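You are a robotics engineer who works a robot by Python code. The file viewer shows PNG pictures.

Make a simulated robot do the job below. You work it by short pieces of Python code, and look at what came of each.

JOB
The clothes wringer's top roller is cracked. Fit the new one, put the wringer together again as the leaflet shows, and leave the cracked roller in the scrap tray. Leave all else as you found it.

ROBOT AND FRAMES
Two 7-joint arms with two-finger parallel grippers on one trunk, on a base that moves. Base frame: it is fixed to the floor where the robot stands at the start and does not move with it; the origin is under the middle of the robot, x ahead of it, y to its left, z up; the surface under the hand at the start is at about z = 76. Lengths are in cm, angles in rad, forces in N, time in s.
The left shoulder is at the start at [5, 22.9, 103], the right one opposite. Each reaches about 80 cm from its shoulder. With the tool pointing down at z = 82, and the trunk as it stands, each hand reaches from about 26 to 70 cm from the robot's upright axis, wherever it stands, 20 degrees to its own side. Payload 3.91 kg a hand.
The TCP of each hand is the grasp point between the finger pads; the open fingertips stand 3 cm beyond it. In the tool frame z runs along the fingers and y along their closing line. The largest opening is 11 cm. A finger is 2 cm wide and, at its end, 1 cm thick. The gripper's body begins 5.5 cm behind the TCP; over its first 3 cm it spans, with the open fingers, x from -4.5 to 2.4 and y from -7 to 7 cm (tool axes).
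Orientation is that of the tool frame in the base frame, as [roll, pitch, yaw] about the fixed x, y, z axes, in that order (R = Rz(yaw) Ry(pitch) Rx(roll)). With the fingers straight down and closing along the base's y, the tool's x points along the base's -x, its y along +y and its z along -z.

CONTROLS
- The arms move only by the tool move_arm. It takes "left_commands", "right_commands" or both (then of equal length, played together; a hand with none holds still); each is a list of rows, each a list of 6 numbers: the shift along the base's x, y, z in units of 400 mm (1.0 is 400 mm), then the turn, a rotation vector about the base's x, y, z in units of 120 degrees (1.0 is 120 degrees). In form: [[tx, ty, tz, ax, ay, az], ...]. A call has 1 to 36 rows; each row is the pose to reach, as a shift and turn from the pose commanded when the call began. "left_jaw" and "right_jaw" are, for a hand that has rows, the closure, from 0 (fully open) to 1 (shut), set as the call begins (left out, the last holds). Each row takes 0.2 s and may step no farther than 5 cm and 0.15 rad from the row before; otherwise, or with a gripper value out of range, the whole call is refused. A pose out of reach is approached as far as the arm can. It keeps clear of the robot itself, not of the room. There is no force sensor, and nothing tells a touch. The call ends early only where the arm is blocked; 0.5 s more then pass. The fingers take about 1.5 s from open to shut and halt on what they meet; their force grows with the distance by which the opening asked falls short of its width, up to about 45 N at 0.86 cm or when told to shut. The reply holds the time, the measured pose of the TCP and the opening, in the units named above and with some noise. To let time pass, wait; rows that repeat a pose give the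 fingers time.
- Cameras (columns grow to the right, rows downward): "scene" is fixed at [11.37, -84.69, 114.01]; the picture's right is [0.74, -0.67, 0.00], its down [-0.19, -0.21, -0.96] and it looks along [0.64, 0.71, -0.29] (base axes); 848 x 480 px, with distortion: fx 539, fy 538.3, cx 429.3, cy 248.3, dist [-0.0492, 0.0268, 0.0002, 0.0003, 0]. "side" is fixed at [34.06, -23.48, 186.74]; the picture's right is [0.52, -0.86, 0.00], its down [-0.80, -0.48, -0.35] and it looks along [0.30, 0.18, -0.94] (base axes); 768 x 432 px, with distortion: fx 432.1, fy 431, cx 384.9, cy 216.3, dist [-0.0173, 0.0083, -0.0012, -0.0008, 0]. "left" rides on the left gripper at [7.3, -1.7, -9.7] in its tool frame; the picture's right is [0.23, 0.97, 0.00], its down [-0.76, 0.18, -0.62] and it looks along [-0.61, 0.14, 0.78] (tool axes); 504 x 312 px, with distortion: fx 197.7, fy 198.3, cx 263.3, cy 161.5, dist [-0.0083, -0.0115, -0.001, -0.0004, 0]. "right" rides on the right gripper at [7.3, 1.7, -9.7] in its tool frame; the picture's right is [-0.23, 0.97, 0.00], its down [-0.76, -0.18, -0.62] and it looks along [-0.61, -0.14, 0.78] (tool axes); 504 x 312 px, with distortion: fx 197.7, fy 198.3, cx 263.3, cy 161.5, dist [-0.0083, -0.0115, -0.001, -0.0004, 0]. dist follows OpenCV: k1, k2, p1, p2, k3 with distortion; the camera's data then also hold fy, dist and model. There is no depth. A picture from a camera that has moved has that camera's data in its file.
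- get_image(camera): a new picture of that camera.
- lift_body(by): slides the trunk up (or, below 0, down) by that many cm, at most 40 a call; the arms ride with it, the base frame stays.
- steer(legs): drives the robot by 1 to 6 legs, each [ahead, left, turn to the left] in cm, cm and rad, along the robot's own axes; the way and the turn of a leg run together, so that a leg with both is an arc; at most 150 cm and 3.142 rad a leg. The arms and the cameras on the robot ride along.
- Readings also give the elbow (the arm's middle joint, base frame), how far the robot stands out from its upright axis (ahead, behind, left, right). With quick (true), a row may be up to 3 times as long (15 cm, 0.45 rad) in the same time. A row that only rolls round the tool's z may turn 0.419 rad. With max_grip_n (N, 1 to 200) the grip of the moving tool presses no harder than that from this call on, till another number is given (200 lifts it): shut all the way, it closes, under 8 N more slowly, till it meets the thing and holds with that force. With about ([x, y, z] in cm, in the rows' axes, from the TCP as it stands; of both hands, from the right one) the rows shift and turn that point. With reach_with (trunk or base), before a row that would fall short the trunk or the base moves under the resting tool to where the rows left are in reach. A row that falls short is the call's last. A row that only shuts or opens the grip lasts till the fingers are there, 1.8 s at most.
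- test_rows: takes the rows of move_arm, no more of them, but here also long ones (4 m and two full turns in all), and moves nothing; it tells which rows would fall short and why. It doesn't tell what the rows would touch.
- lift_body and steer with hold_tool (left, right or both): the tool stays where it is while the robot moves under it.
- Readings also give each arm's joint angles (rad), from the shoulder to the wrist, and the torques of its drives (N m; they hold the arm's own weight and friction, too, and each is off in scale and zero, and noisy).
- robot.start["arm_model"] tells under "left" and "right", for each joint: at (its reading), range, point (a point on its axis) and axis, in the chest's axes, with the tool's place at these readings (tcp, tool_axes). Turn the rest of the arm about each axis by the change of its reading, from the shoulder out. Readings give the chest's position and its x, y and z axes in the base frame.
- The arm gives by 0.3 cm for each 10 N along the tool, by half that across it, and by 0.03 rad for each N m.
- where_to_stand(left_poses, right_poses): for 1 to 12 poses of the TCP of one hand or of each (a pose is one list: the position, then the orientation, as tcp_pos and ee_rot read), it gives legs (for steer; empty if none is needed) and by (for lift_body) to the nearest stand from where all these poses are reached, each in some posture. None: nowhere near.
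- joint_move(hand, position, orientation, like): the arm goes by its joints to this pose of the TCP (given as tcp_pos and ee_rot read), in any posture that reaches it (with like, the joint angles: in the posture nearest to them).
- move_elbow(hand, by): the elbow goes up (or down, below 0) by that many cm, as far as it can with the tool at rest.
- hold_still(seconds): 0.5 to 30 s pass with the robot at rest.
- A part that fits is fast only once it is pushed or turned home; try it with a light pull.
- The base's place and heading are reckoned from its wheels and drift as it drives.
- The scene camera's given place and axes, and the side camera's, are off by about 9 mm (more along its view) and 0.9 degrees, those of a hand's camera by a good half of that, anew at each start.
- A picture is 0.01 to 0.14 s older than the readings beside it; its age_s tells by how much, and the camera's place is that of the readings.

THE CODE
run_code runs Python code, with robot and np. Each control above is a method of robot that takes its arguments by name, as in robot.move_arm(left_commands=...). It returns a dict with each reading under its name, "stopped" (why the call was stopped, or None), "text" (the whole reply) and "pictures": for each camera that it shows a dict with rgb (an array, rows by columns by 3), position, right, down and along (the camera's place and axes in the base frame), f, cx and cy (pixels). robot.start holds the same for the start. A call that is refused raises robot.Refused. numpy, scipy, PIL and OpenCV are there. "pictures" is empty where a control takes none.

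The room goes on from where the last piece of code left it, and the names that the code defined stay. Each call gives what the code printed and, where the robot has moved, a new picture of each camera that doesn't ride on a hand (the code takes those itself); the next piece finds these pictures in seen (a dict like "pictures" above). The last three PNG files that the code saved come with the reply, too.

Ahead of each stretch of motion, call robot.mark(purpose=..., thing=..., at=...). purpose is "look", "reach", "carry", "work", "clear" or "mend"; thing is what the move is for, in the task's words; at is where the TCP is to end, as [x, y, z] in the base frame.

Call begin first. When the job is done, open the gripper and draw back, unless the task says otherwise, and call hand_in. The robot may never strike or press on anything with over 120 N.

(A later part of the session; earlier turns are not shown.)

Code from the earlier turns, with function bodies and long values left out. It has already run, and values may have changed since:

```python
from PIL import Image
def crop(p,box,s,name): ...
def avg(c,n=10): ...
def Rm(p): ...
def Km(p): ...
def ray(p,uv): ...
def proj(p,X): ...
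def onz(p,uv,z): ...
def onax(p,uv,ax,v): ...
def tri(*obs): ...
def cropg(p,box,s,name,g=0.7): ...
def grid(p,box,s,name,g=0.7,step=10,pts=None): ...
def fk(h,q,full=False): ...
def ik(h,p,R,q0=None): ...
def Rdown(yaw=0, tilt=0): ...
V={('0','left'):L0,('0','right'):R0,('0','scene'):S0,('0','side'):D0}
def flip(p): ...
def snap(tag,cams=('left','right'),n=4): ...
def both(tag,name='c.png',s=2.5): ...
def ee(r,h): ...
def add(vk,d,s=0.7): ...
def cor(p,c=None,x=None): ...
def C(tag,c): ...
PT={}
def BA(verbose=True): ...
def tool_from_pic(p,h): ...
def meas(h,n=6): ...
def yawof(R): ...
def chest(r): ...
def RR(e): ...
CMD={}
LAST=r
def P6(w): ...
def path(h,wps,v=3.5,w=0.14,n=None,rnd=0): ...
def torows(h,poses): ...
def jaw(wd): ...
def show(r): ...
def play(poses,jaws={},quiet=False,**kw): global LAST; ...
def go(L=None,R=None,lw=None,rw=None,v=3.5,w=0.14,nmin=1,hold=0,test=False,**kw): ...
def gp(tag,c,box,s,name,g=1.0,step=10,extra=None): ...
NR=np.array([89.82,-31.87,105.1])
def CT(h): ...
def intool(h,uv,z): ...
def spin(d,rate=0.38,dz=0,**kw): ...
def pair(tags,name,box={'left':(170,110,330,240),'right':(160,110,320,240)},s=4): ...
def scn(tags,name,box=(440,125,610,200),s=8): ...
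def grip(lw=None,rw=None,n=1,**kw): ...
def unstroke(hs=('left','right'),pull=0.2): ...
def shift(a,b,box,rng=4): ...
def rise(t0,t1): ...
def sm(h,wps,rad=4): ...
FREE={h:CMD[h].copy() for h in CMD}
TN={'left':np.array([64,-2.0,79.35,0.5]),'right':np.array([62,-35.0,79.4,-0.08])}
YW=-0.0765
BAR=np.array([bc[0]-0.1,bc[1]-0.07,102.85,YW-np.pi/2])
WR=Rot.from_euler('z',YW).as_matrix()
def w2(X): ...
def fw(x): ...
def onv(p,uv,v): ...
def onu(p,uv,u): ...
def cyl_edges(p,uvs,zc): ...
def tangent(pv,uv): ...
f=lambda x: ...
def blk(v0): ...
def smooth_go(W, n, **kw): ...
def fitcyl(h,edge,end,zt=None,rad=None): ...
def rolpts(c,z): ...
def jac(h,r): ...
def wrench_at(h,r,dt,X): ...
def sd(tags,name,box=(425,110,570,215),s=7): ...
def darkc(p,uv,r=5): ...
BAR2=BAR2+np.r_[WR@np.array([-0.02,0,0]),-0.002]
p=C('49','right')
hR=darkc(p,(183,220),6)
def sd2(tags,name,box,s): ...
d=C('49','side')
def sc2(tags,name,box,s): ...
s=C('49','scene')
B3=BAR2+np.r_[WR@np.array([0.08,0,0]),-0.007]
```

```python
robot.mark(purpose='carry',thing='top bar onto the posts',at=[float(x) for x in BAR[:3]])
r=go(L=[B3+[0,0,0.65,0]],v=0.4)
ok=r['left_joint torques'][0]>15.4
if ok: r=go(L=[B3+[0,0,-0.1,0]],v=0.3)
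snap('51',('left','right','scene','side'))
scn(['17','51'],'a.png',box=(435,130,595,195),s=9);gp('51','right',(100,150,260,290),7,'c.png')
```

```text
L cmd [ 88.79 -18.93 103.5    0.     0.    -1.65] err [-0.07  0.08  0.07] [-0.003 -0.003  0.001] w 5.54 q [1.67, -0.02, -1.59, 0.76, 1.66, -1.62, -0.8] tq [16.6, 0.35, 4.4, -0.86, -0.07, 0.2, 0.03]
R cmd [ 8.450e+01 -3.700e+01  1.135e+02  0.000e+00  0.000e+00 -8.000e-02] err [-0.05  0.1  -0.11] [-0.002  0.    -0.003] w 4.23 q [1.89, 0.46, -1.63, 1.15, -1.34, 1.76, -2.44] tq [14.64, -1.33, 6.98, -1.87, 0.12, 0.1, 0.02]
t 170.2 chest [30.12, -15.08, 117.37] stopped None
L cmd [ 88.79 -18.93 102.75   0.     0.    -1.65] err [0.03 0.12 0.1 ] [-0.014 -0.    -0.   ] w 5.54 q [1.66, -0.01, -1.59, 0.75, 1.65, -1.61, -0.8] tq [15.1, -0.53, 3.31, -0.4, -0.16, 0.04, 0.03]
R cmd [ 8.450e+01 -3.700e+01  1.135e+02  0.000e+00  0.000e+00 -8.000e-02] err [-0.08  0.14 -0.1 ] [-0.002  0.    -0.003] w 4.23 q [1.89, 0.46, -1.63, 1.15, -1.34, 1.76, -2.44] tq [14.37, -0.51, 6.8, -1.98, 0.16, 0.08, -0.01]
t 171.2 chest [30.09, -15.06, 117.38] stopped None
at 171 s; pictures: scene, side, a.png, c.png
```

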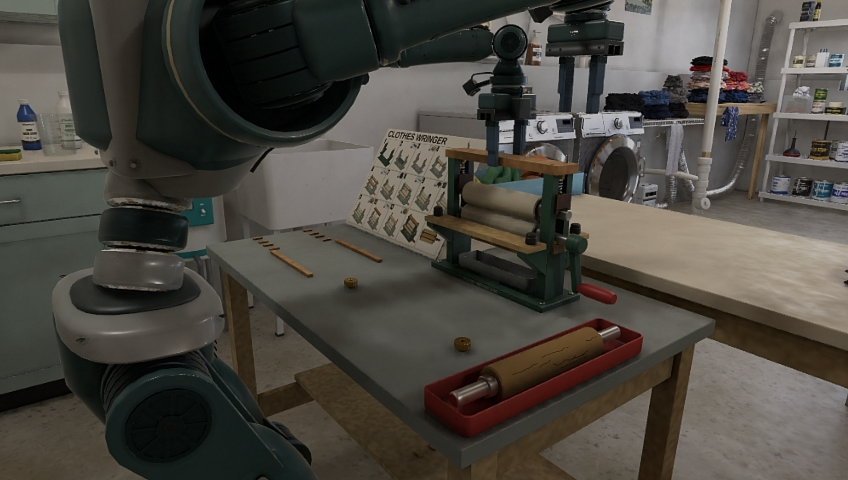

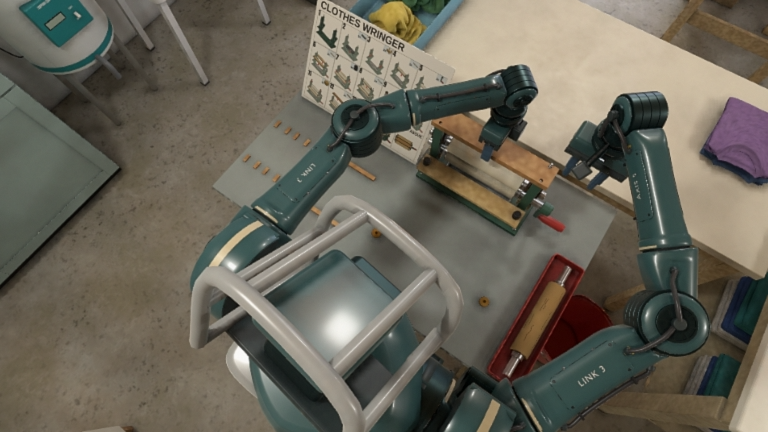

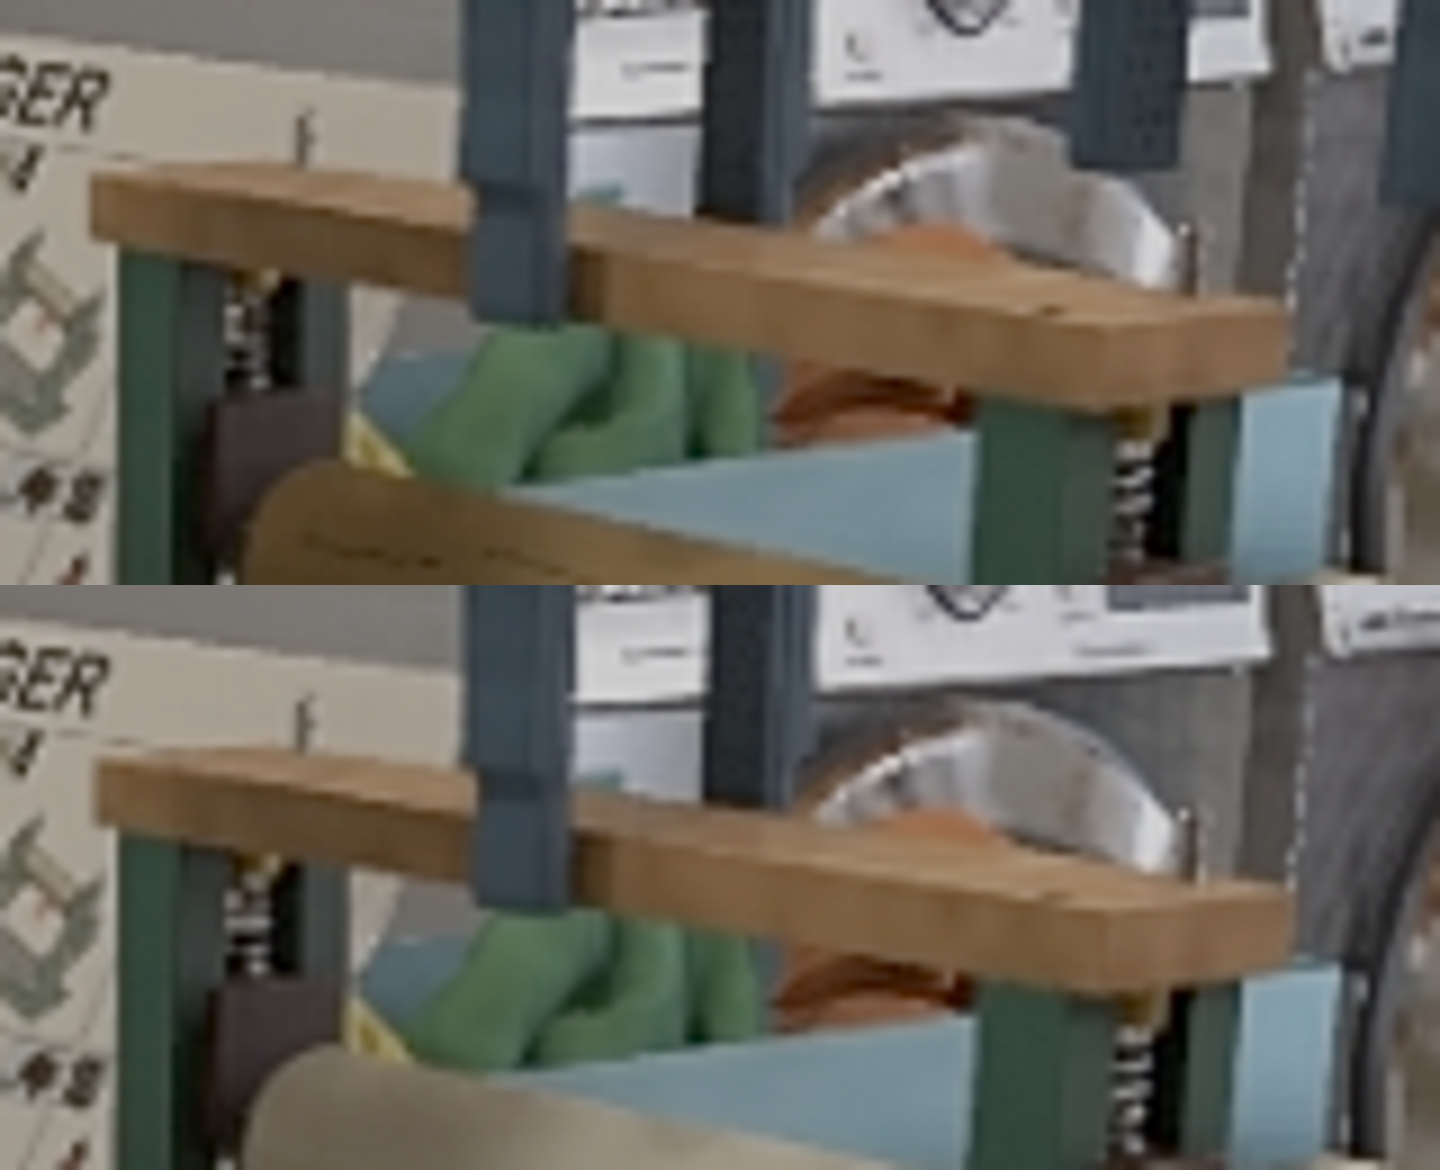

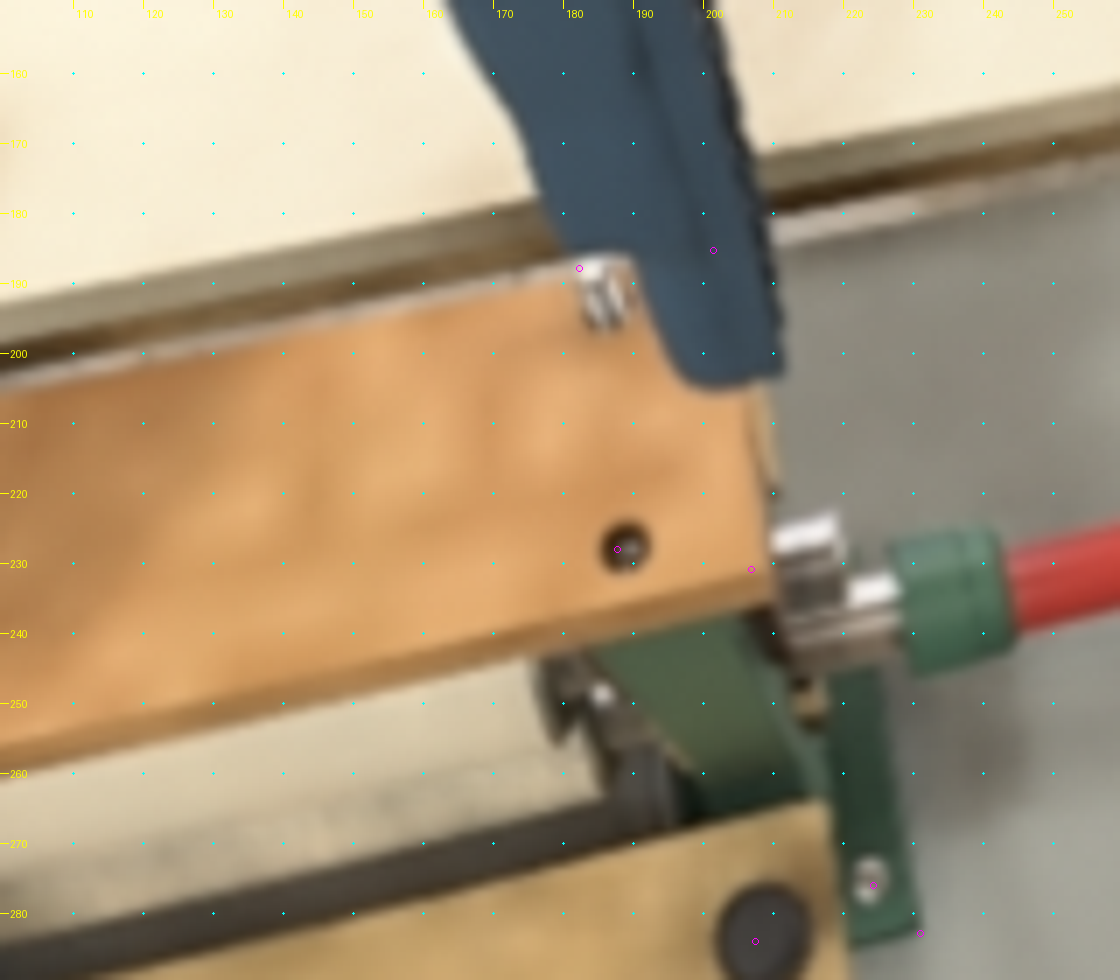

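```python
robot.mark(purpose='clear',thing='top bar',at=[88.8,-18.9,108])
grip(lw=7.2)
r=go(L=[B3+[0,0,3.6,0]],v=2,quiet=True)
TN['left'][2]=79.33;TN['right'][2]=79.42
robot.mark(purpose='reach',thing='thumb nuts',at=[62,-35,79.4])
A=dict(L=sm('left',[[87,-17.5,109,-1.55],[76,-9,106,-0.7],[64.5,-2.5,93,0.35],[*TN['left'][:2],84,0.5]],rad=4),R=sm('right',[[74,-36.5,108,YW],[62.5,-35,93,-0.08],[*TN['right'][:2],84,-0.08]]))
r=go(**A,quiet=True)
r=go(L=[TN['left']],R=[TN['right']],lw=4.2,rw=4.2,v=1.5,nmin=5)
snap('52',('left','right','scene','side'))
pair(['14','52'],'a.png')
for h in('left','right'): print(h,shift(V['14',h],V['52',h],(226,152,250,186) if h=='left' else (229,160,253,196),3))
```

```text
L cmd [64.   -2.   79.33  0.    0.    0.5 ] err [-0.03 -0.01 -0.09] [ 0.002  0.001 -0.001] w 4.23 q [1.25, 0.78, -1.88, 2.09, 1.09, -1.25, 2.01] tq [9.04, 0.3, 4.89, 1.63, -0.03, 0.15, 0.05]
R cmd [ 62.   -35.    79.42   0.     0.    -0.08] err [-0.03 -0.13  0.06] [-0.002  0.     0.   ] w 4.23 q [1.37, 0.8, -2.0, 2.09, -2.01, 1.16, -1.73] tq [9.49, 1.1, 6.11, 2.07, 0.14, 0.11, 0.01]
t 178.3 chest [30.12, -15.11, 116.55] stopped None
left [-0.19667175 -1.70907426]
right [-1.44802368  0.64742874]
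at 178 s; pictures: scene, side, a.png
```

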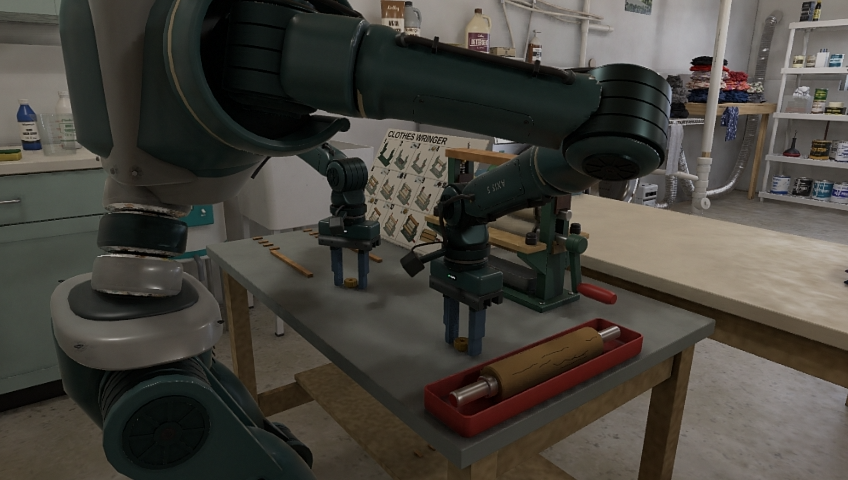

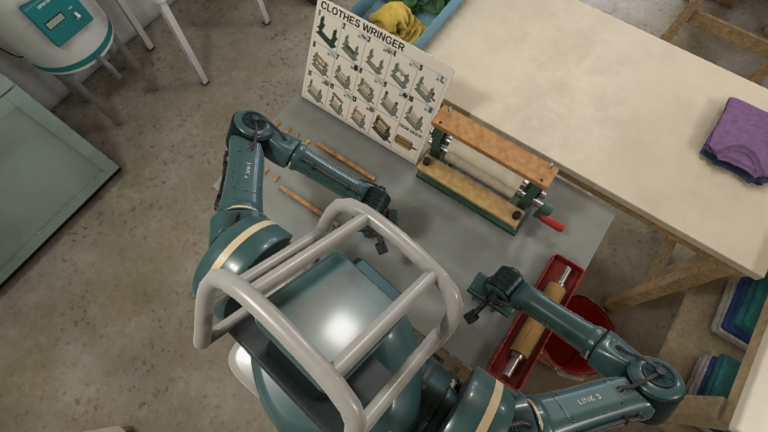

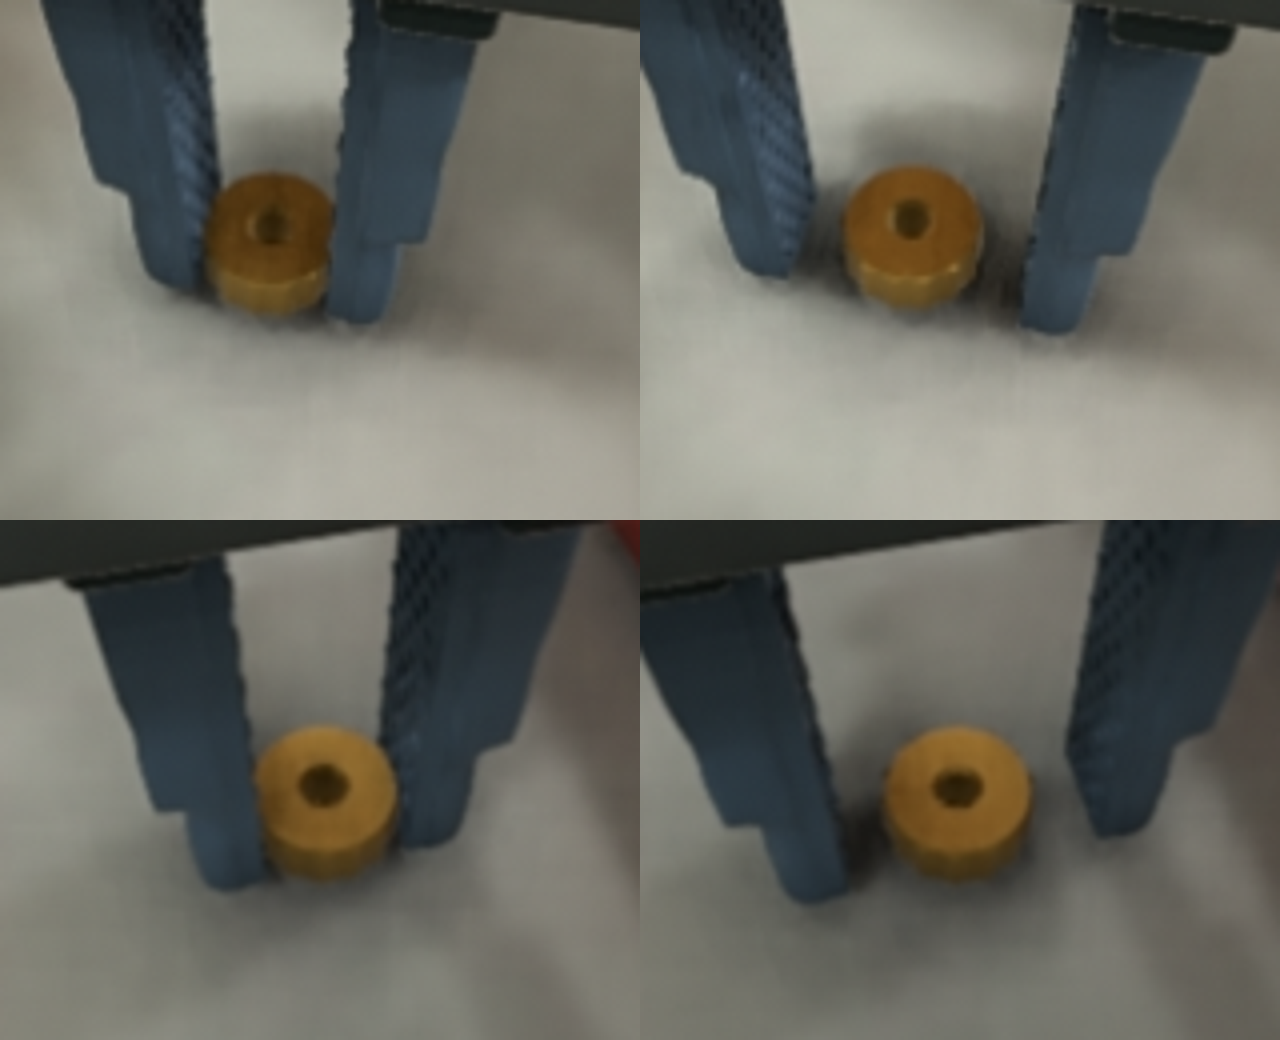

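```python
r=go(L=[TN['left']+[0.075,0.045,0.06,0]],R=[TN['right']+[-0.02,0.09,-0.02,0]],lw=0,rw=0,nmin=2,hold=3)
snap('53',('left','right'))
for h in('left','right'): print(h,shift(V['14',h],V['53',h],(226,152,250,186) if h=='left' else (229,160,253,196),3))
robot.mark(purpose='carry',thing='thumb nuts onto the studs',at=[float(x) for x in NR])
if 2.1<r['left_width']<2.6 and 2.1<r['right_width']<2.6:
    A=dict(L=sm('left',[[*TN['left'][:2],90,0.5],[76,-4,106,1.1],[87,-5.5,109.5,1.85],[*FREE['left'][:2],109.5,2.1],[*FREE['left'][:2],107.6,2.1]],rad=4),R=sm('right',[[*TN['right'][:2],90,-.08],[74,-33.5,106,0.05],[85,-32.5,109.5,.2],[*FREE['right'][:2],109.5,.25],[*FREE['right'][:2],107.65,.25]],rad=4))
    r=smooth_go({'left':A['L'],'right':A['R']},24)
    snap('54',('left','right','scene'))
    pair(['13','54'],'a.png',box={'left':(200,140,280,215),'right':(200,145,280,220)},s=8);scn(['13','54'],'b.png',box=(440,115,600,180),s=9)
```

```text
L cmd [64.08 -1.96 79.39  0.    0.    0.5 ] err [ 0.06 -0.05 -0.05] [ 0.002  0.001 -0.001] w 2.3 q [1.25, 0.78, -1.87, 2.09, 1.09, -1.25, 2.0] tq [9.42, 0.65, 5.0, 2.09, 0.05, 0.12, 0.0]
R cmd [ 61.98 -34.91  79.4    0.     0.    -0.08] err [0.04 0.03 0.09] [-0.002  0.     0.   ] w 2.32 q [1.37, 0.8, -2.0, 2.09, -2.01, 1.17, -1.73] tq [9.58, 0.46, 5.8, 1.42, 0.19, 0.12, -0.01]
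t 179.8 chest [30.13, -15.11, 116.55] stopped None
left [ 0.2696228  -1.56657663]
right [-0.02364253  0.14543149]
Traceback (most recent call last):
  File "code67", line 8, in <module>
    r=smooth_go({'left':A['L'],'right':A['R']},24)
  File "code36", line 12, in smooth_go
    return play(poses,**kw)
  File "code14", line 45, in play
    r=robot.move_arm(**args);first=False;LAST=r
Refused: row 14 steps farther than a row can; nothing moved
at 180 s; pictures: scene, side
```

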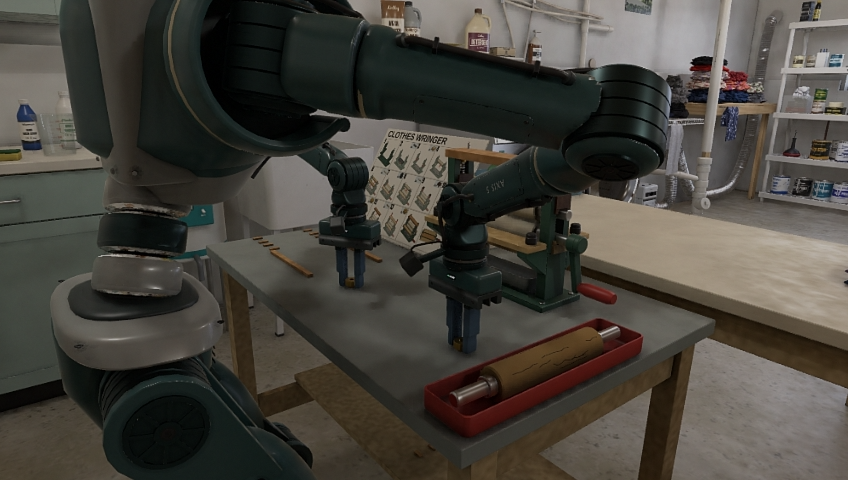

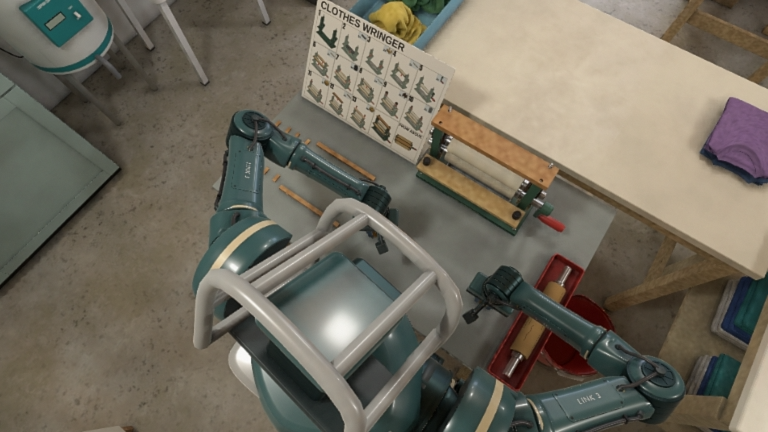

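```python
r=go(**A,v=3.3,w=0.13)
snap('54',('left','right','scene'))
pair(['13','54'],'a.png',box={'left':(200,140,280,215),'right':(200,145,280,220)},s=8);scn(['13','54'],'b.png',box=(440,115,600,180),s=9)
```

```text
L cmd [ 91.71  -6.13 107.6    0.     0.     2.1 ] err [ 0.05 -0.14  0.08] [-0.     0.001  0.004] w 2.3 q [1.76, 0.26, -1.61, 0.85, 1.7, -1.7, 2.78] tq [15.89, 0.36, 4.46, -1.01, 0.11, 0.24, -0.01]
R cmd [ 89.87 -31.93 107.65   0.     0.     0.25] err [-0.17 -0.09  0.08] [0.001 0.002 0.005] w 2.32 q [1.78, 0.21, -1.66, 0.81, -1.39, 1.68, -2.87] tq [15.34, 0.63, 5.63, -1.46, 0.16, -0.04, 0.13]
t 184.1 chest [30.17, -15.11, 116.74] stopped None
at 184 s; pictures: scene, side, a.png, b.png
```

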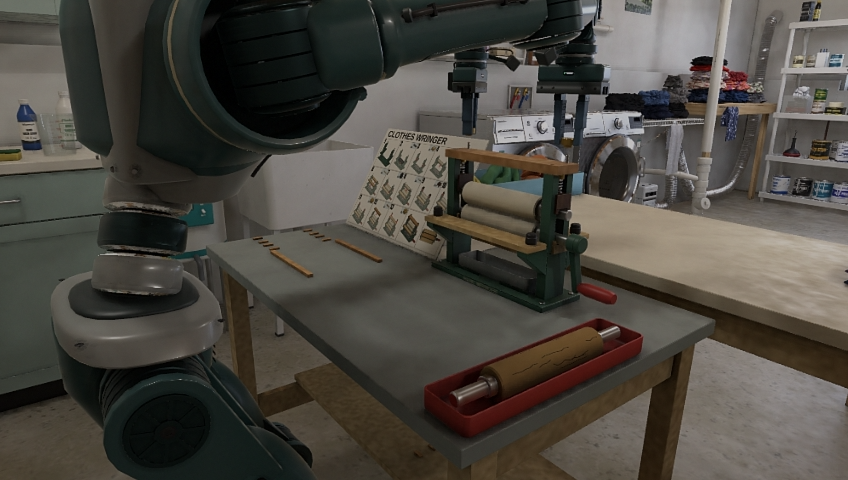

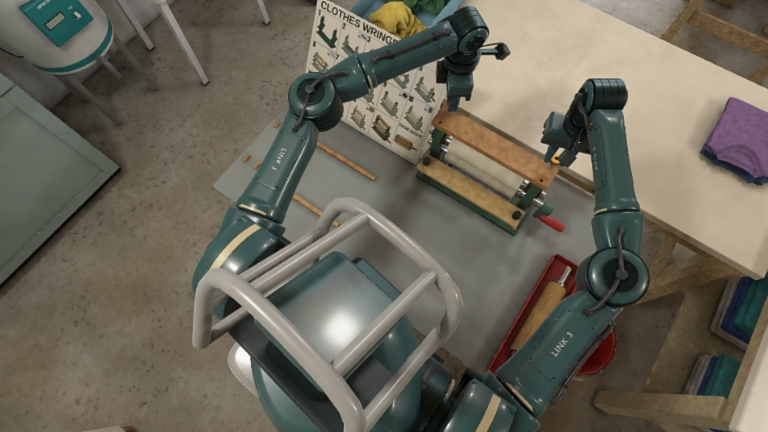

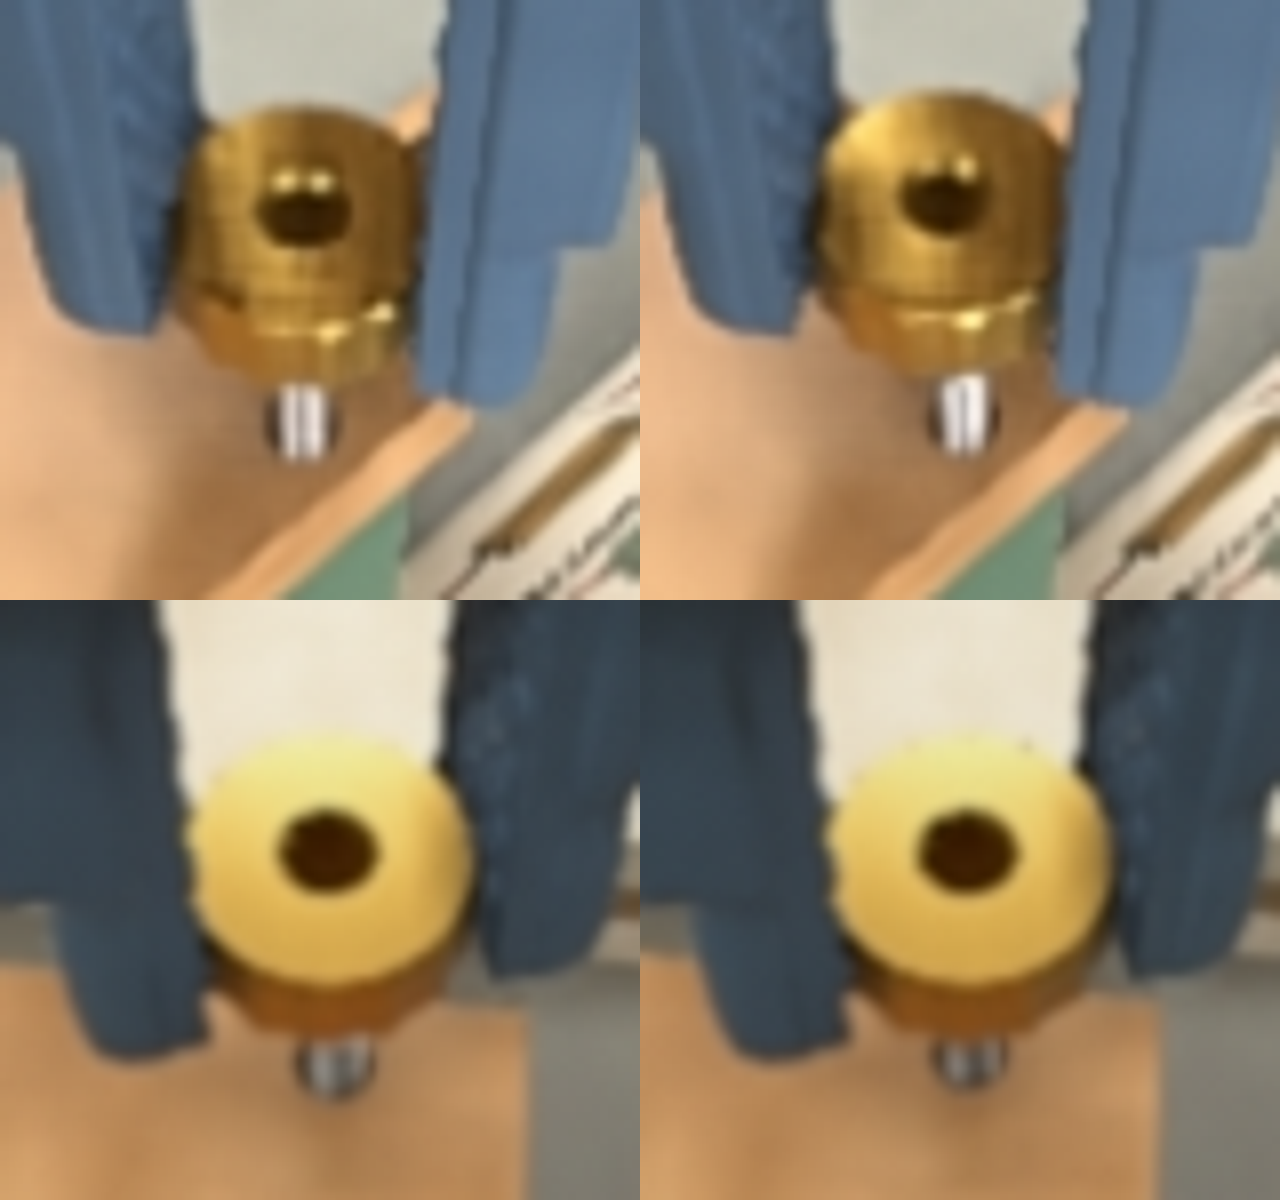

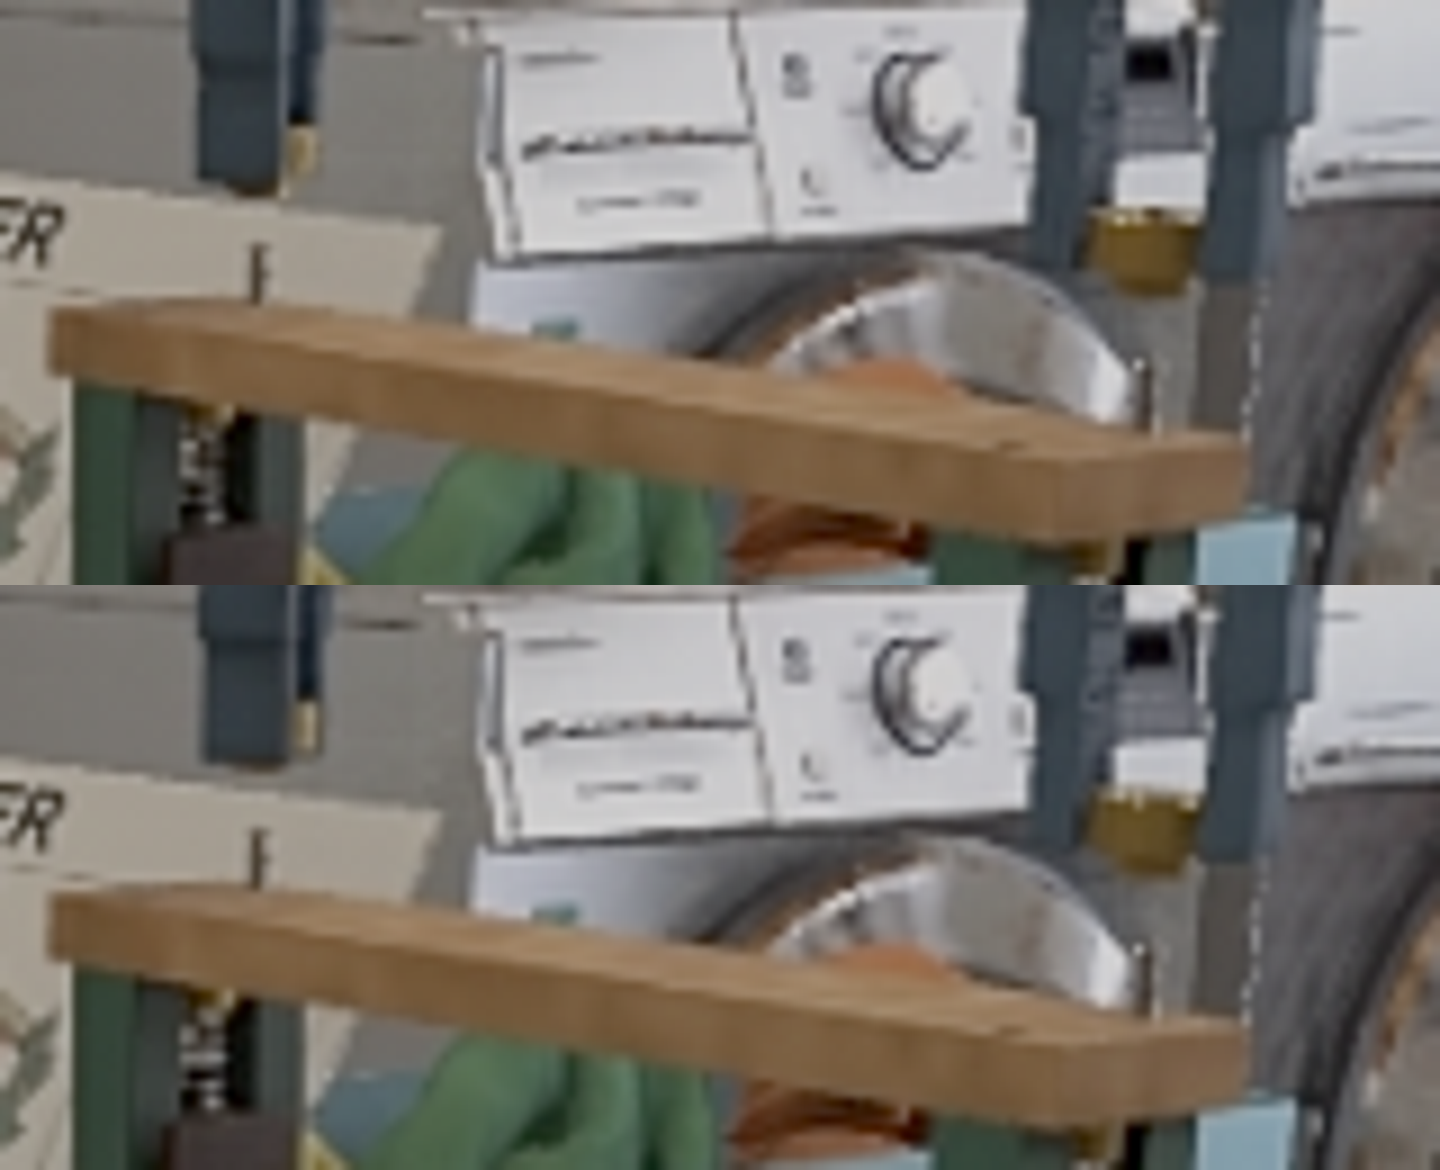

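```python
def px(h,x,y):
    b={'left':(200,140),'right':(200,145)}[h];return (b[0]+(x%640)/8-.5,b[1]+(y%600)/8-.5)
for t,h,nut,zn,stud,zs in(('13','left',(304,207),1.85,(303,426),5.92),('54','left',(945,195),1.68,(965,422),6.0),('13','right',(328,852),1.9,(335,1066),6.0),('54','right',(968,852),1.9,(970,1055),6.05)):
    a=intool(h,px(h,*nut),zn);b=intool(h,px(h,*stud),zs);print(t,h,a.round(2),b.round(2),'world move',(RR(CMD[h][3:])@((b-a)*[1,1,0])).round(2))
print(shift(V['13','scene'],V['54','scene'],(460,112,478,134),2),shift(V['13','scene'],V['54','scene'],(553,118,583,146),2))
```

```text
13 left [-0.   -0.    1.85] [0.11 0.03 5.92] world move [ 0.03 -0.11  0.  ]
54 left [-0.02 -0.01  1.68] [-0.03 -0.18  6.  ] world move [0.14 0.1  0.  ]
13 right [0.03 0.01 1.9 ] [ 0.09 -0.05  6.  ] world move [-0.05 -0.07  0.  ]
54 right [0.03 0.01 1.9 ] [-0.06 -0.03  6.05] world move [ 0.09 -0.02  0.  ]
[ 0.64453016 -0.76595388] [-0.01868817 -0.20934148]
at 184 s; pictures: none, as the robot has not moved
```

```python
SL=np.r_[FREE['left'][:2]+[0.12,0.10],0,2.1];SR=np.r_[FREE['right'][:2]+[0.06,-0.01],0,0.25]
r=go(L=[SL+[0,0,107,0],SL+[0,0,106.45,0]],R=[SR+[0,0,107.1,0],SR+[0,0,106.6,0]],v=0.5)
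snap('55',('left','right','scene'))
r=go(L=[SL+[0,0,105.75,0]],R=[SR+[0,0,105.9,0]],v=0.25)
snap('56',('left','right','scene'));print(rise('55','56') )
pair(['55','56'],'a.png',box={'left':(200,140,280,215),'right':(200,145,280,220)},s=8);scn(['12','56'],'b.png',box=(440,115,600,180),s=9)
```

```text
L cmd [ 91.83  -6.03 106.45   0.     0.     2.1 ] err [ 0.08 -0.03 -0.04] [-0.001  0.001  0.002] w 2.3 q [1.74, 0.26, -1.61, 0.86, 1.69, -1.68, 2.78] tq [16.01, -0.14, 4.77, -1.36, 0.0, 0.19, -0.01]
R cmd [ 89.93 -31.94 106.6    0.     0.     0.25] err [ 0.01 -0.07 -0.08] [0.003 0.001 0.003] w 2.32 q [1.76, 0.21, -1.66, 0.81, -1.4, 1.66, -2.87] tq [16.33, 0.44, 5.85, -1.6, 0.15, 0.09, 0.02]
t 185.2 chest [30.2, -15.12, 116.7] stopped None
L cmd [ 91.83  -6.03 105.75   0.     0.     2.1 ] err [-0.01 -0.1   0.16] [-0.002 -0.    -0.001] w 2.3 q [1.73, 0.27, -1.61, 0.87, 1.69, -1.67, 2.78] tq [15.39, 0.75, 4.27, -1.03, -0.04, -0.43, 0.02]
R cmd [ 89.93 -31.94 105.9    0.     0.     0.25] err [-0.13 -0.22  0.06] [0.003 0.003 0.003] w 2.32 q [1.75, 0.22, -1.66, 0.83, -1.4, 1.65, -2.86] tq [16.2, 0.57, 5.48, -1.78, 0.15, 0.07, 0.01]
t 186.3 chest [30.2, -15.14, 116.71] stopped None
{'left': np.float64(-0.798), 'right': np.float64(-0.789)}
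at 186 s; pictures: scene, side, a.png, b.png
```

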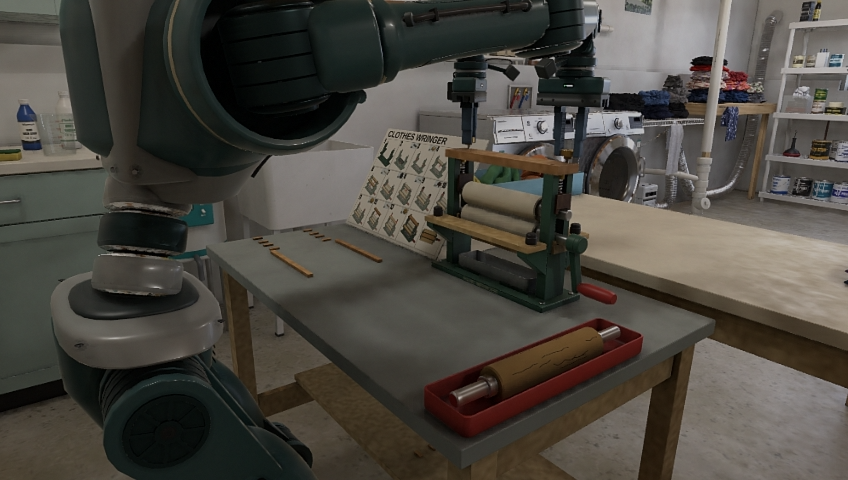

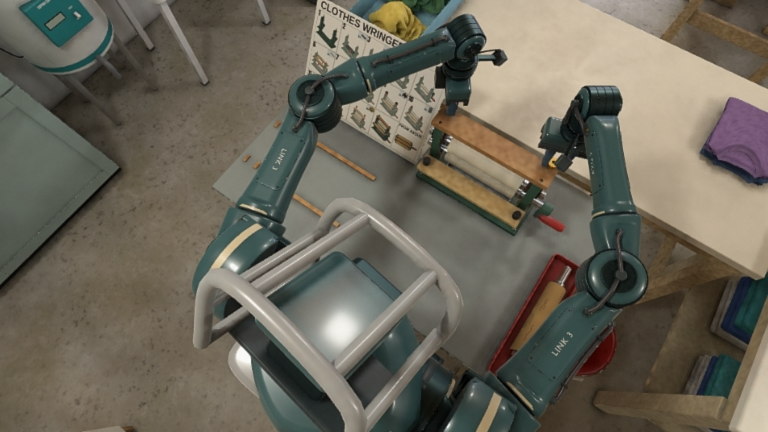

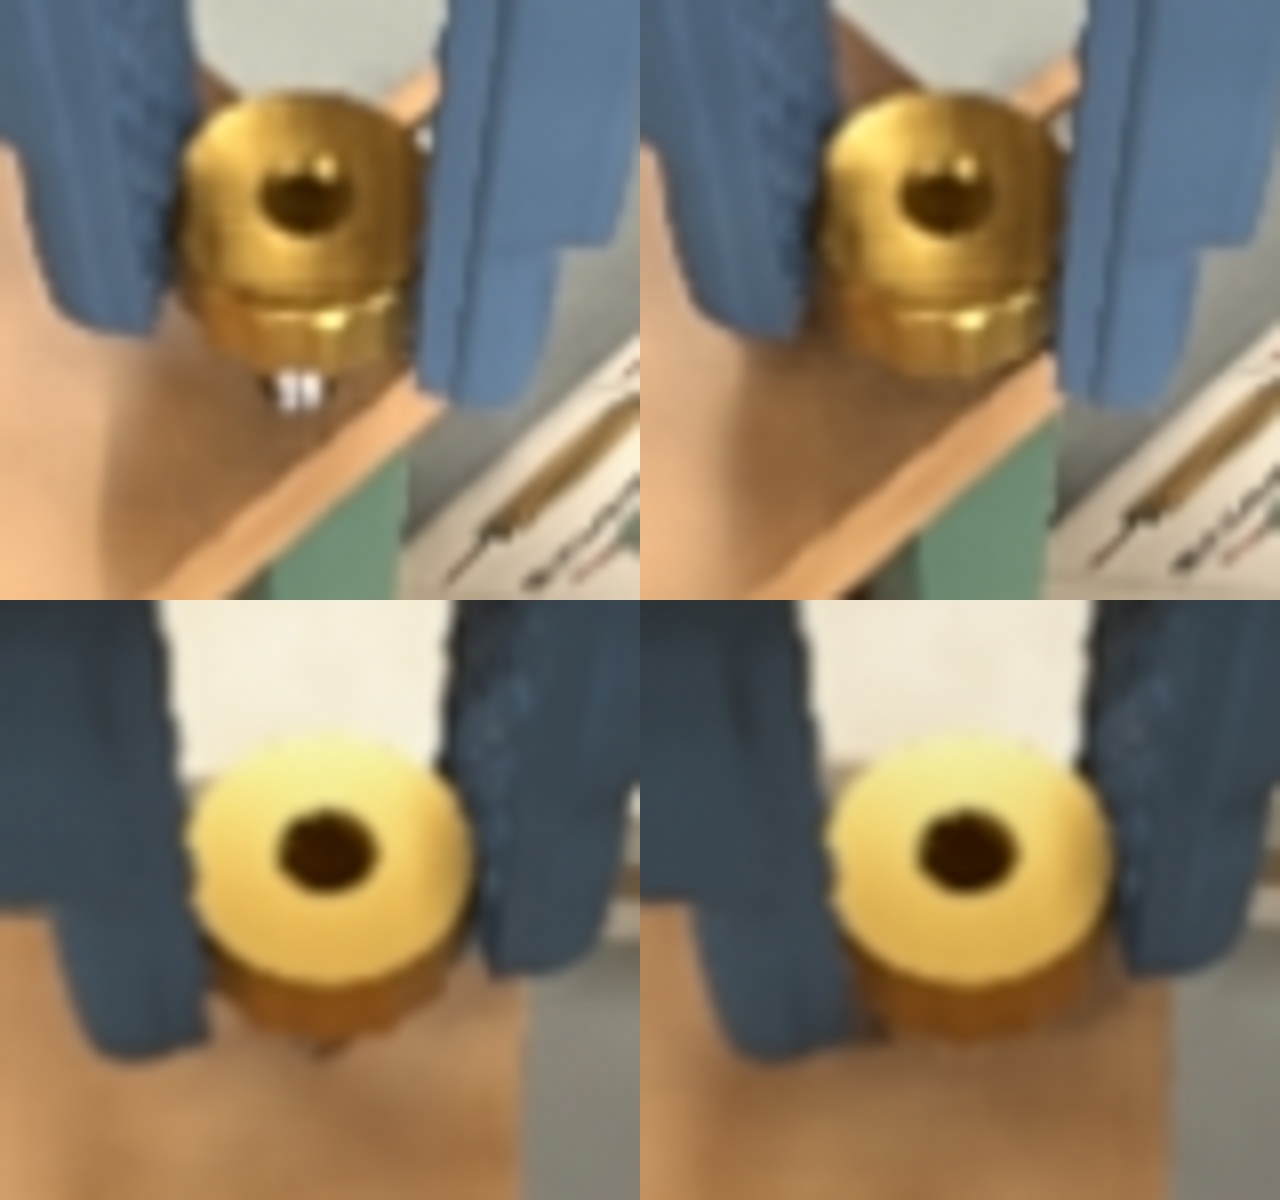

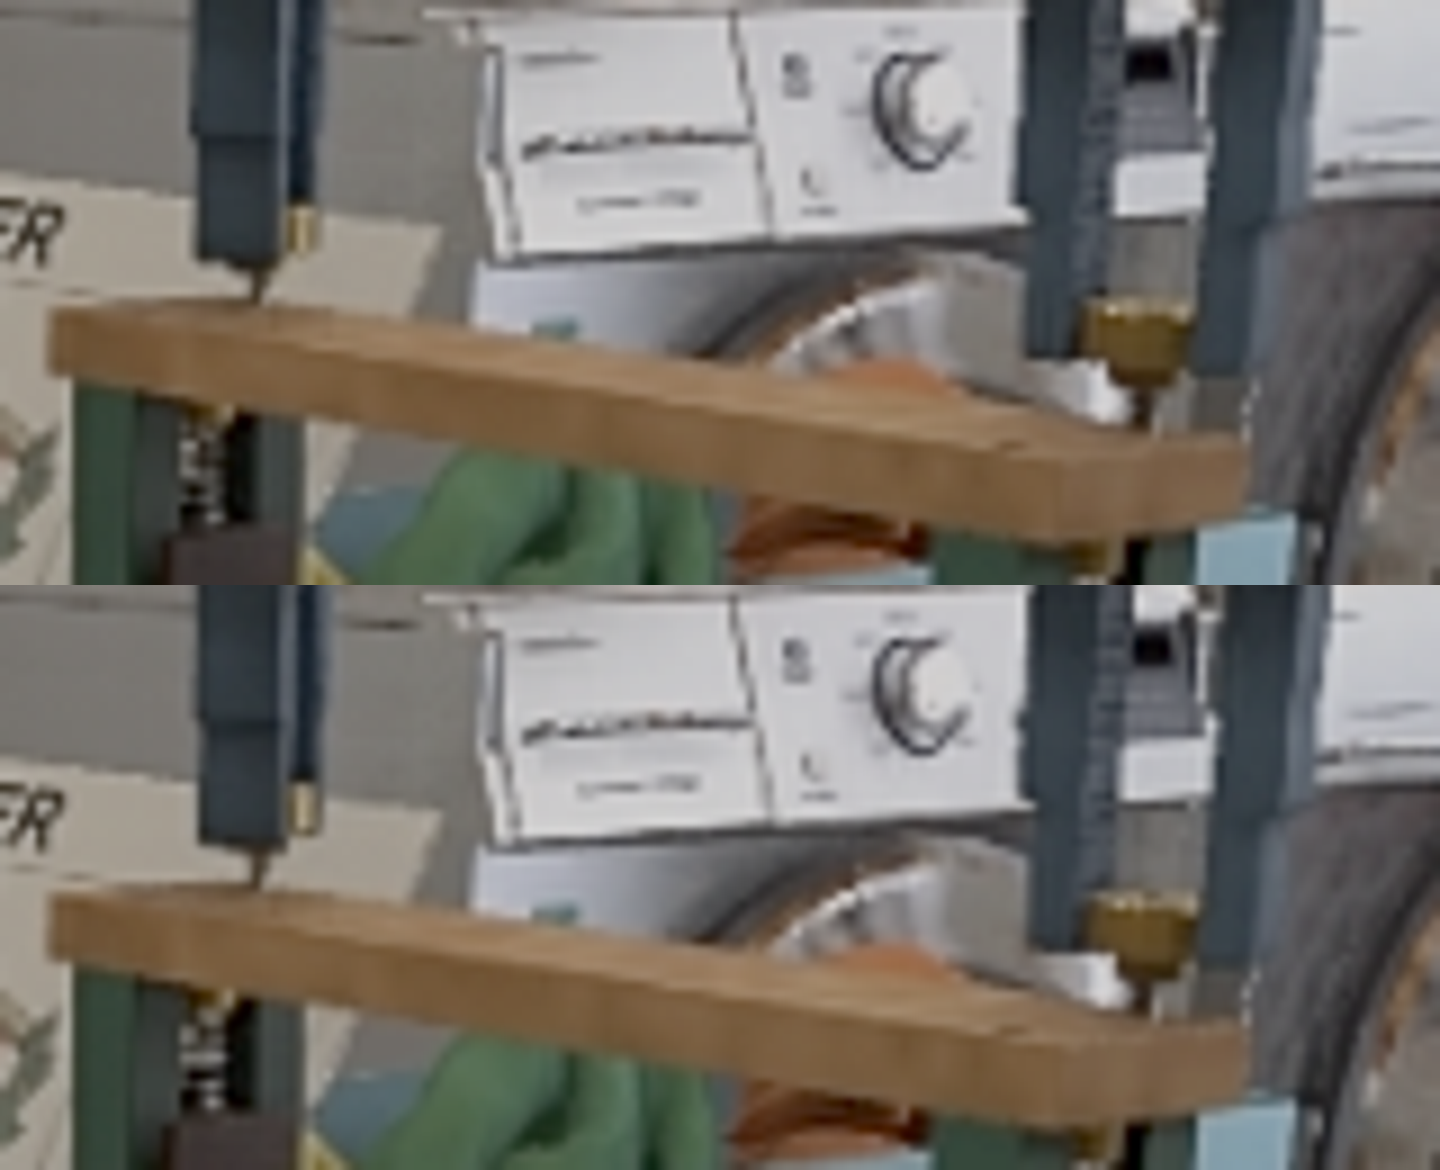

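```python
F,res=wrench_at('left',LAST,np.array(LAST['left_joint torques'])-np.array([16.0,-0.1,4.65,-1.2,0.04,0.18,0.0]),np.r_[SL[:2],102.8]);print(F,res)
SL[:2]+=(WR@np.clip(F,-4,4))[:2]*0.025;print(SL)
r=go(L=[SL+[0,0,105.12,0]],R=[SR+[0,0,105.38,0]],v=0.25)
snap('57',('left','right','scene'));print(rise('56','57'))
robot.mark(purpose='work',thing='screw the thumb nuts down',at=[float(x) for x in NR])
r=spin({'left':-5.6,'right':-5.6},dz=-0.1)
snap('58',('left','right','scene'))
pair(['6','57','58'],'a.png',box={'left':(200,140,280,215),'right':(200,145,280,220)},s=6);scn(['6','57','58'],'b.png',box=(440,125,600,175),s=9)
```

```text
[ 2.1 -1.8  0.4] [0.7]
[91.87890731 -6.07888072  0.          2.1       ]
L cmd [ 91.88  -6.08 105.12   0.     0.     2.1 ] err [-0.03  0.04  0.22] [-0.002 -0.    -0.001] w 2.3 q [1.72, 0.27, -1.61, 0.87, 1.68, -1.66, 2.78] tq [12.27, 0.73, 2.79, -1.59, -0.38, -0.62, -0.02]
R cmd [ 89.93 -31.94 105.38   0.     0.     0.25] err [-0.07 -0.15  0.21] [0.003 0.001 0.003] w 2.32 q [1.75, 0.22, -1.66, 0.83, -1.4, 1.65, -2.86] tq [15.21, 1.42, 5.07, -2.38, 0.02, 0.34, -0.02]
t 187.3 chest [30.16, -15.14, 116.72] stopped None
{'left': np.float64(-0.446), 'right': np.float64(-0.286)}
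L cmd [ 91.88  -6.08 105.02   0.     0.    -3.5 ] err [ 0.15 -0.1   0.24] [-0.001 -0.003  0.002] w 2.3 q [1.68, 0.27, -1.52, 0.87, 1.6, -1.7, -2.81] tq [12.94, -0.48, 3.22, -0.72, 0.08, -0.37, -0.06]
R cmd [ 89.93 -31.94 105.28   0.     0.    -5.35] err [-0.12 -0.08  0.08] [ 0.001  0.003 -0.003] w 2.32 q [1.86, 0.18, -1.96, 0.82, -1.13, 1.53, 2.7] tq [15.41, 0.39, 5.03, -3.2, -0.13, -0.82, 0.06]
t 191.1 chest [30.1, -15.12, 116.61] stopped None
at 191 s; pictures: scene, side, a.png, b.png
```

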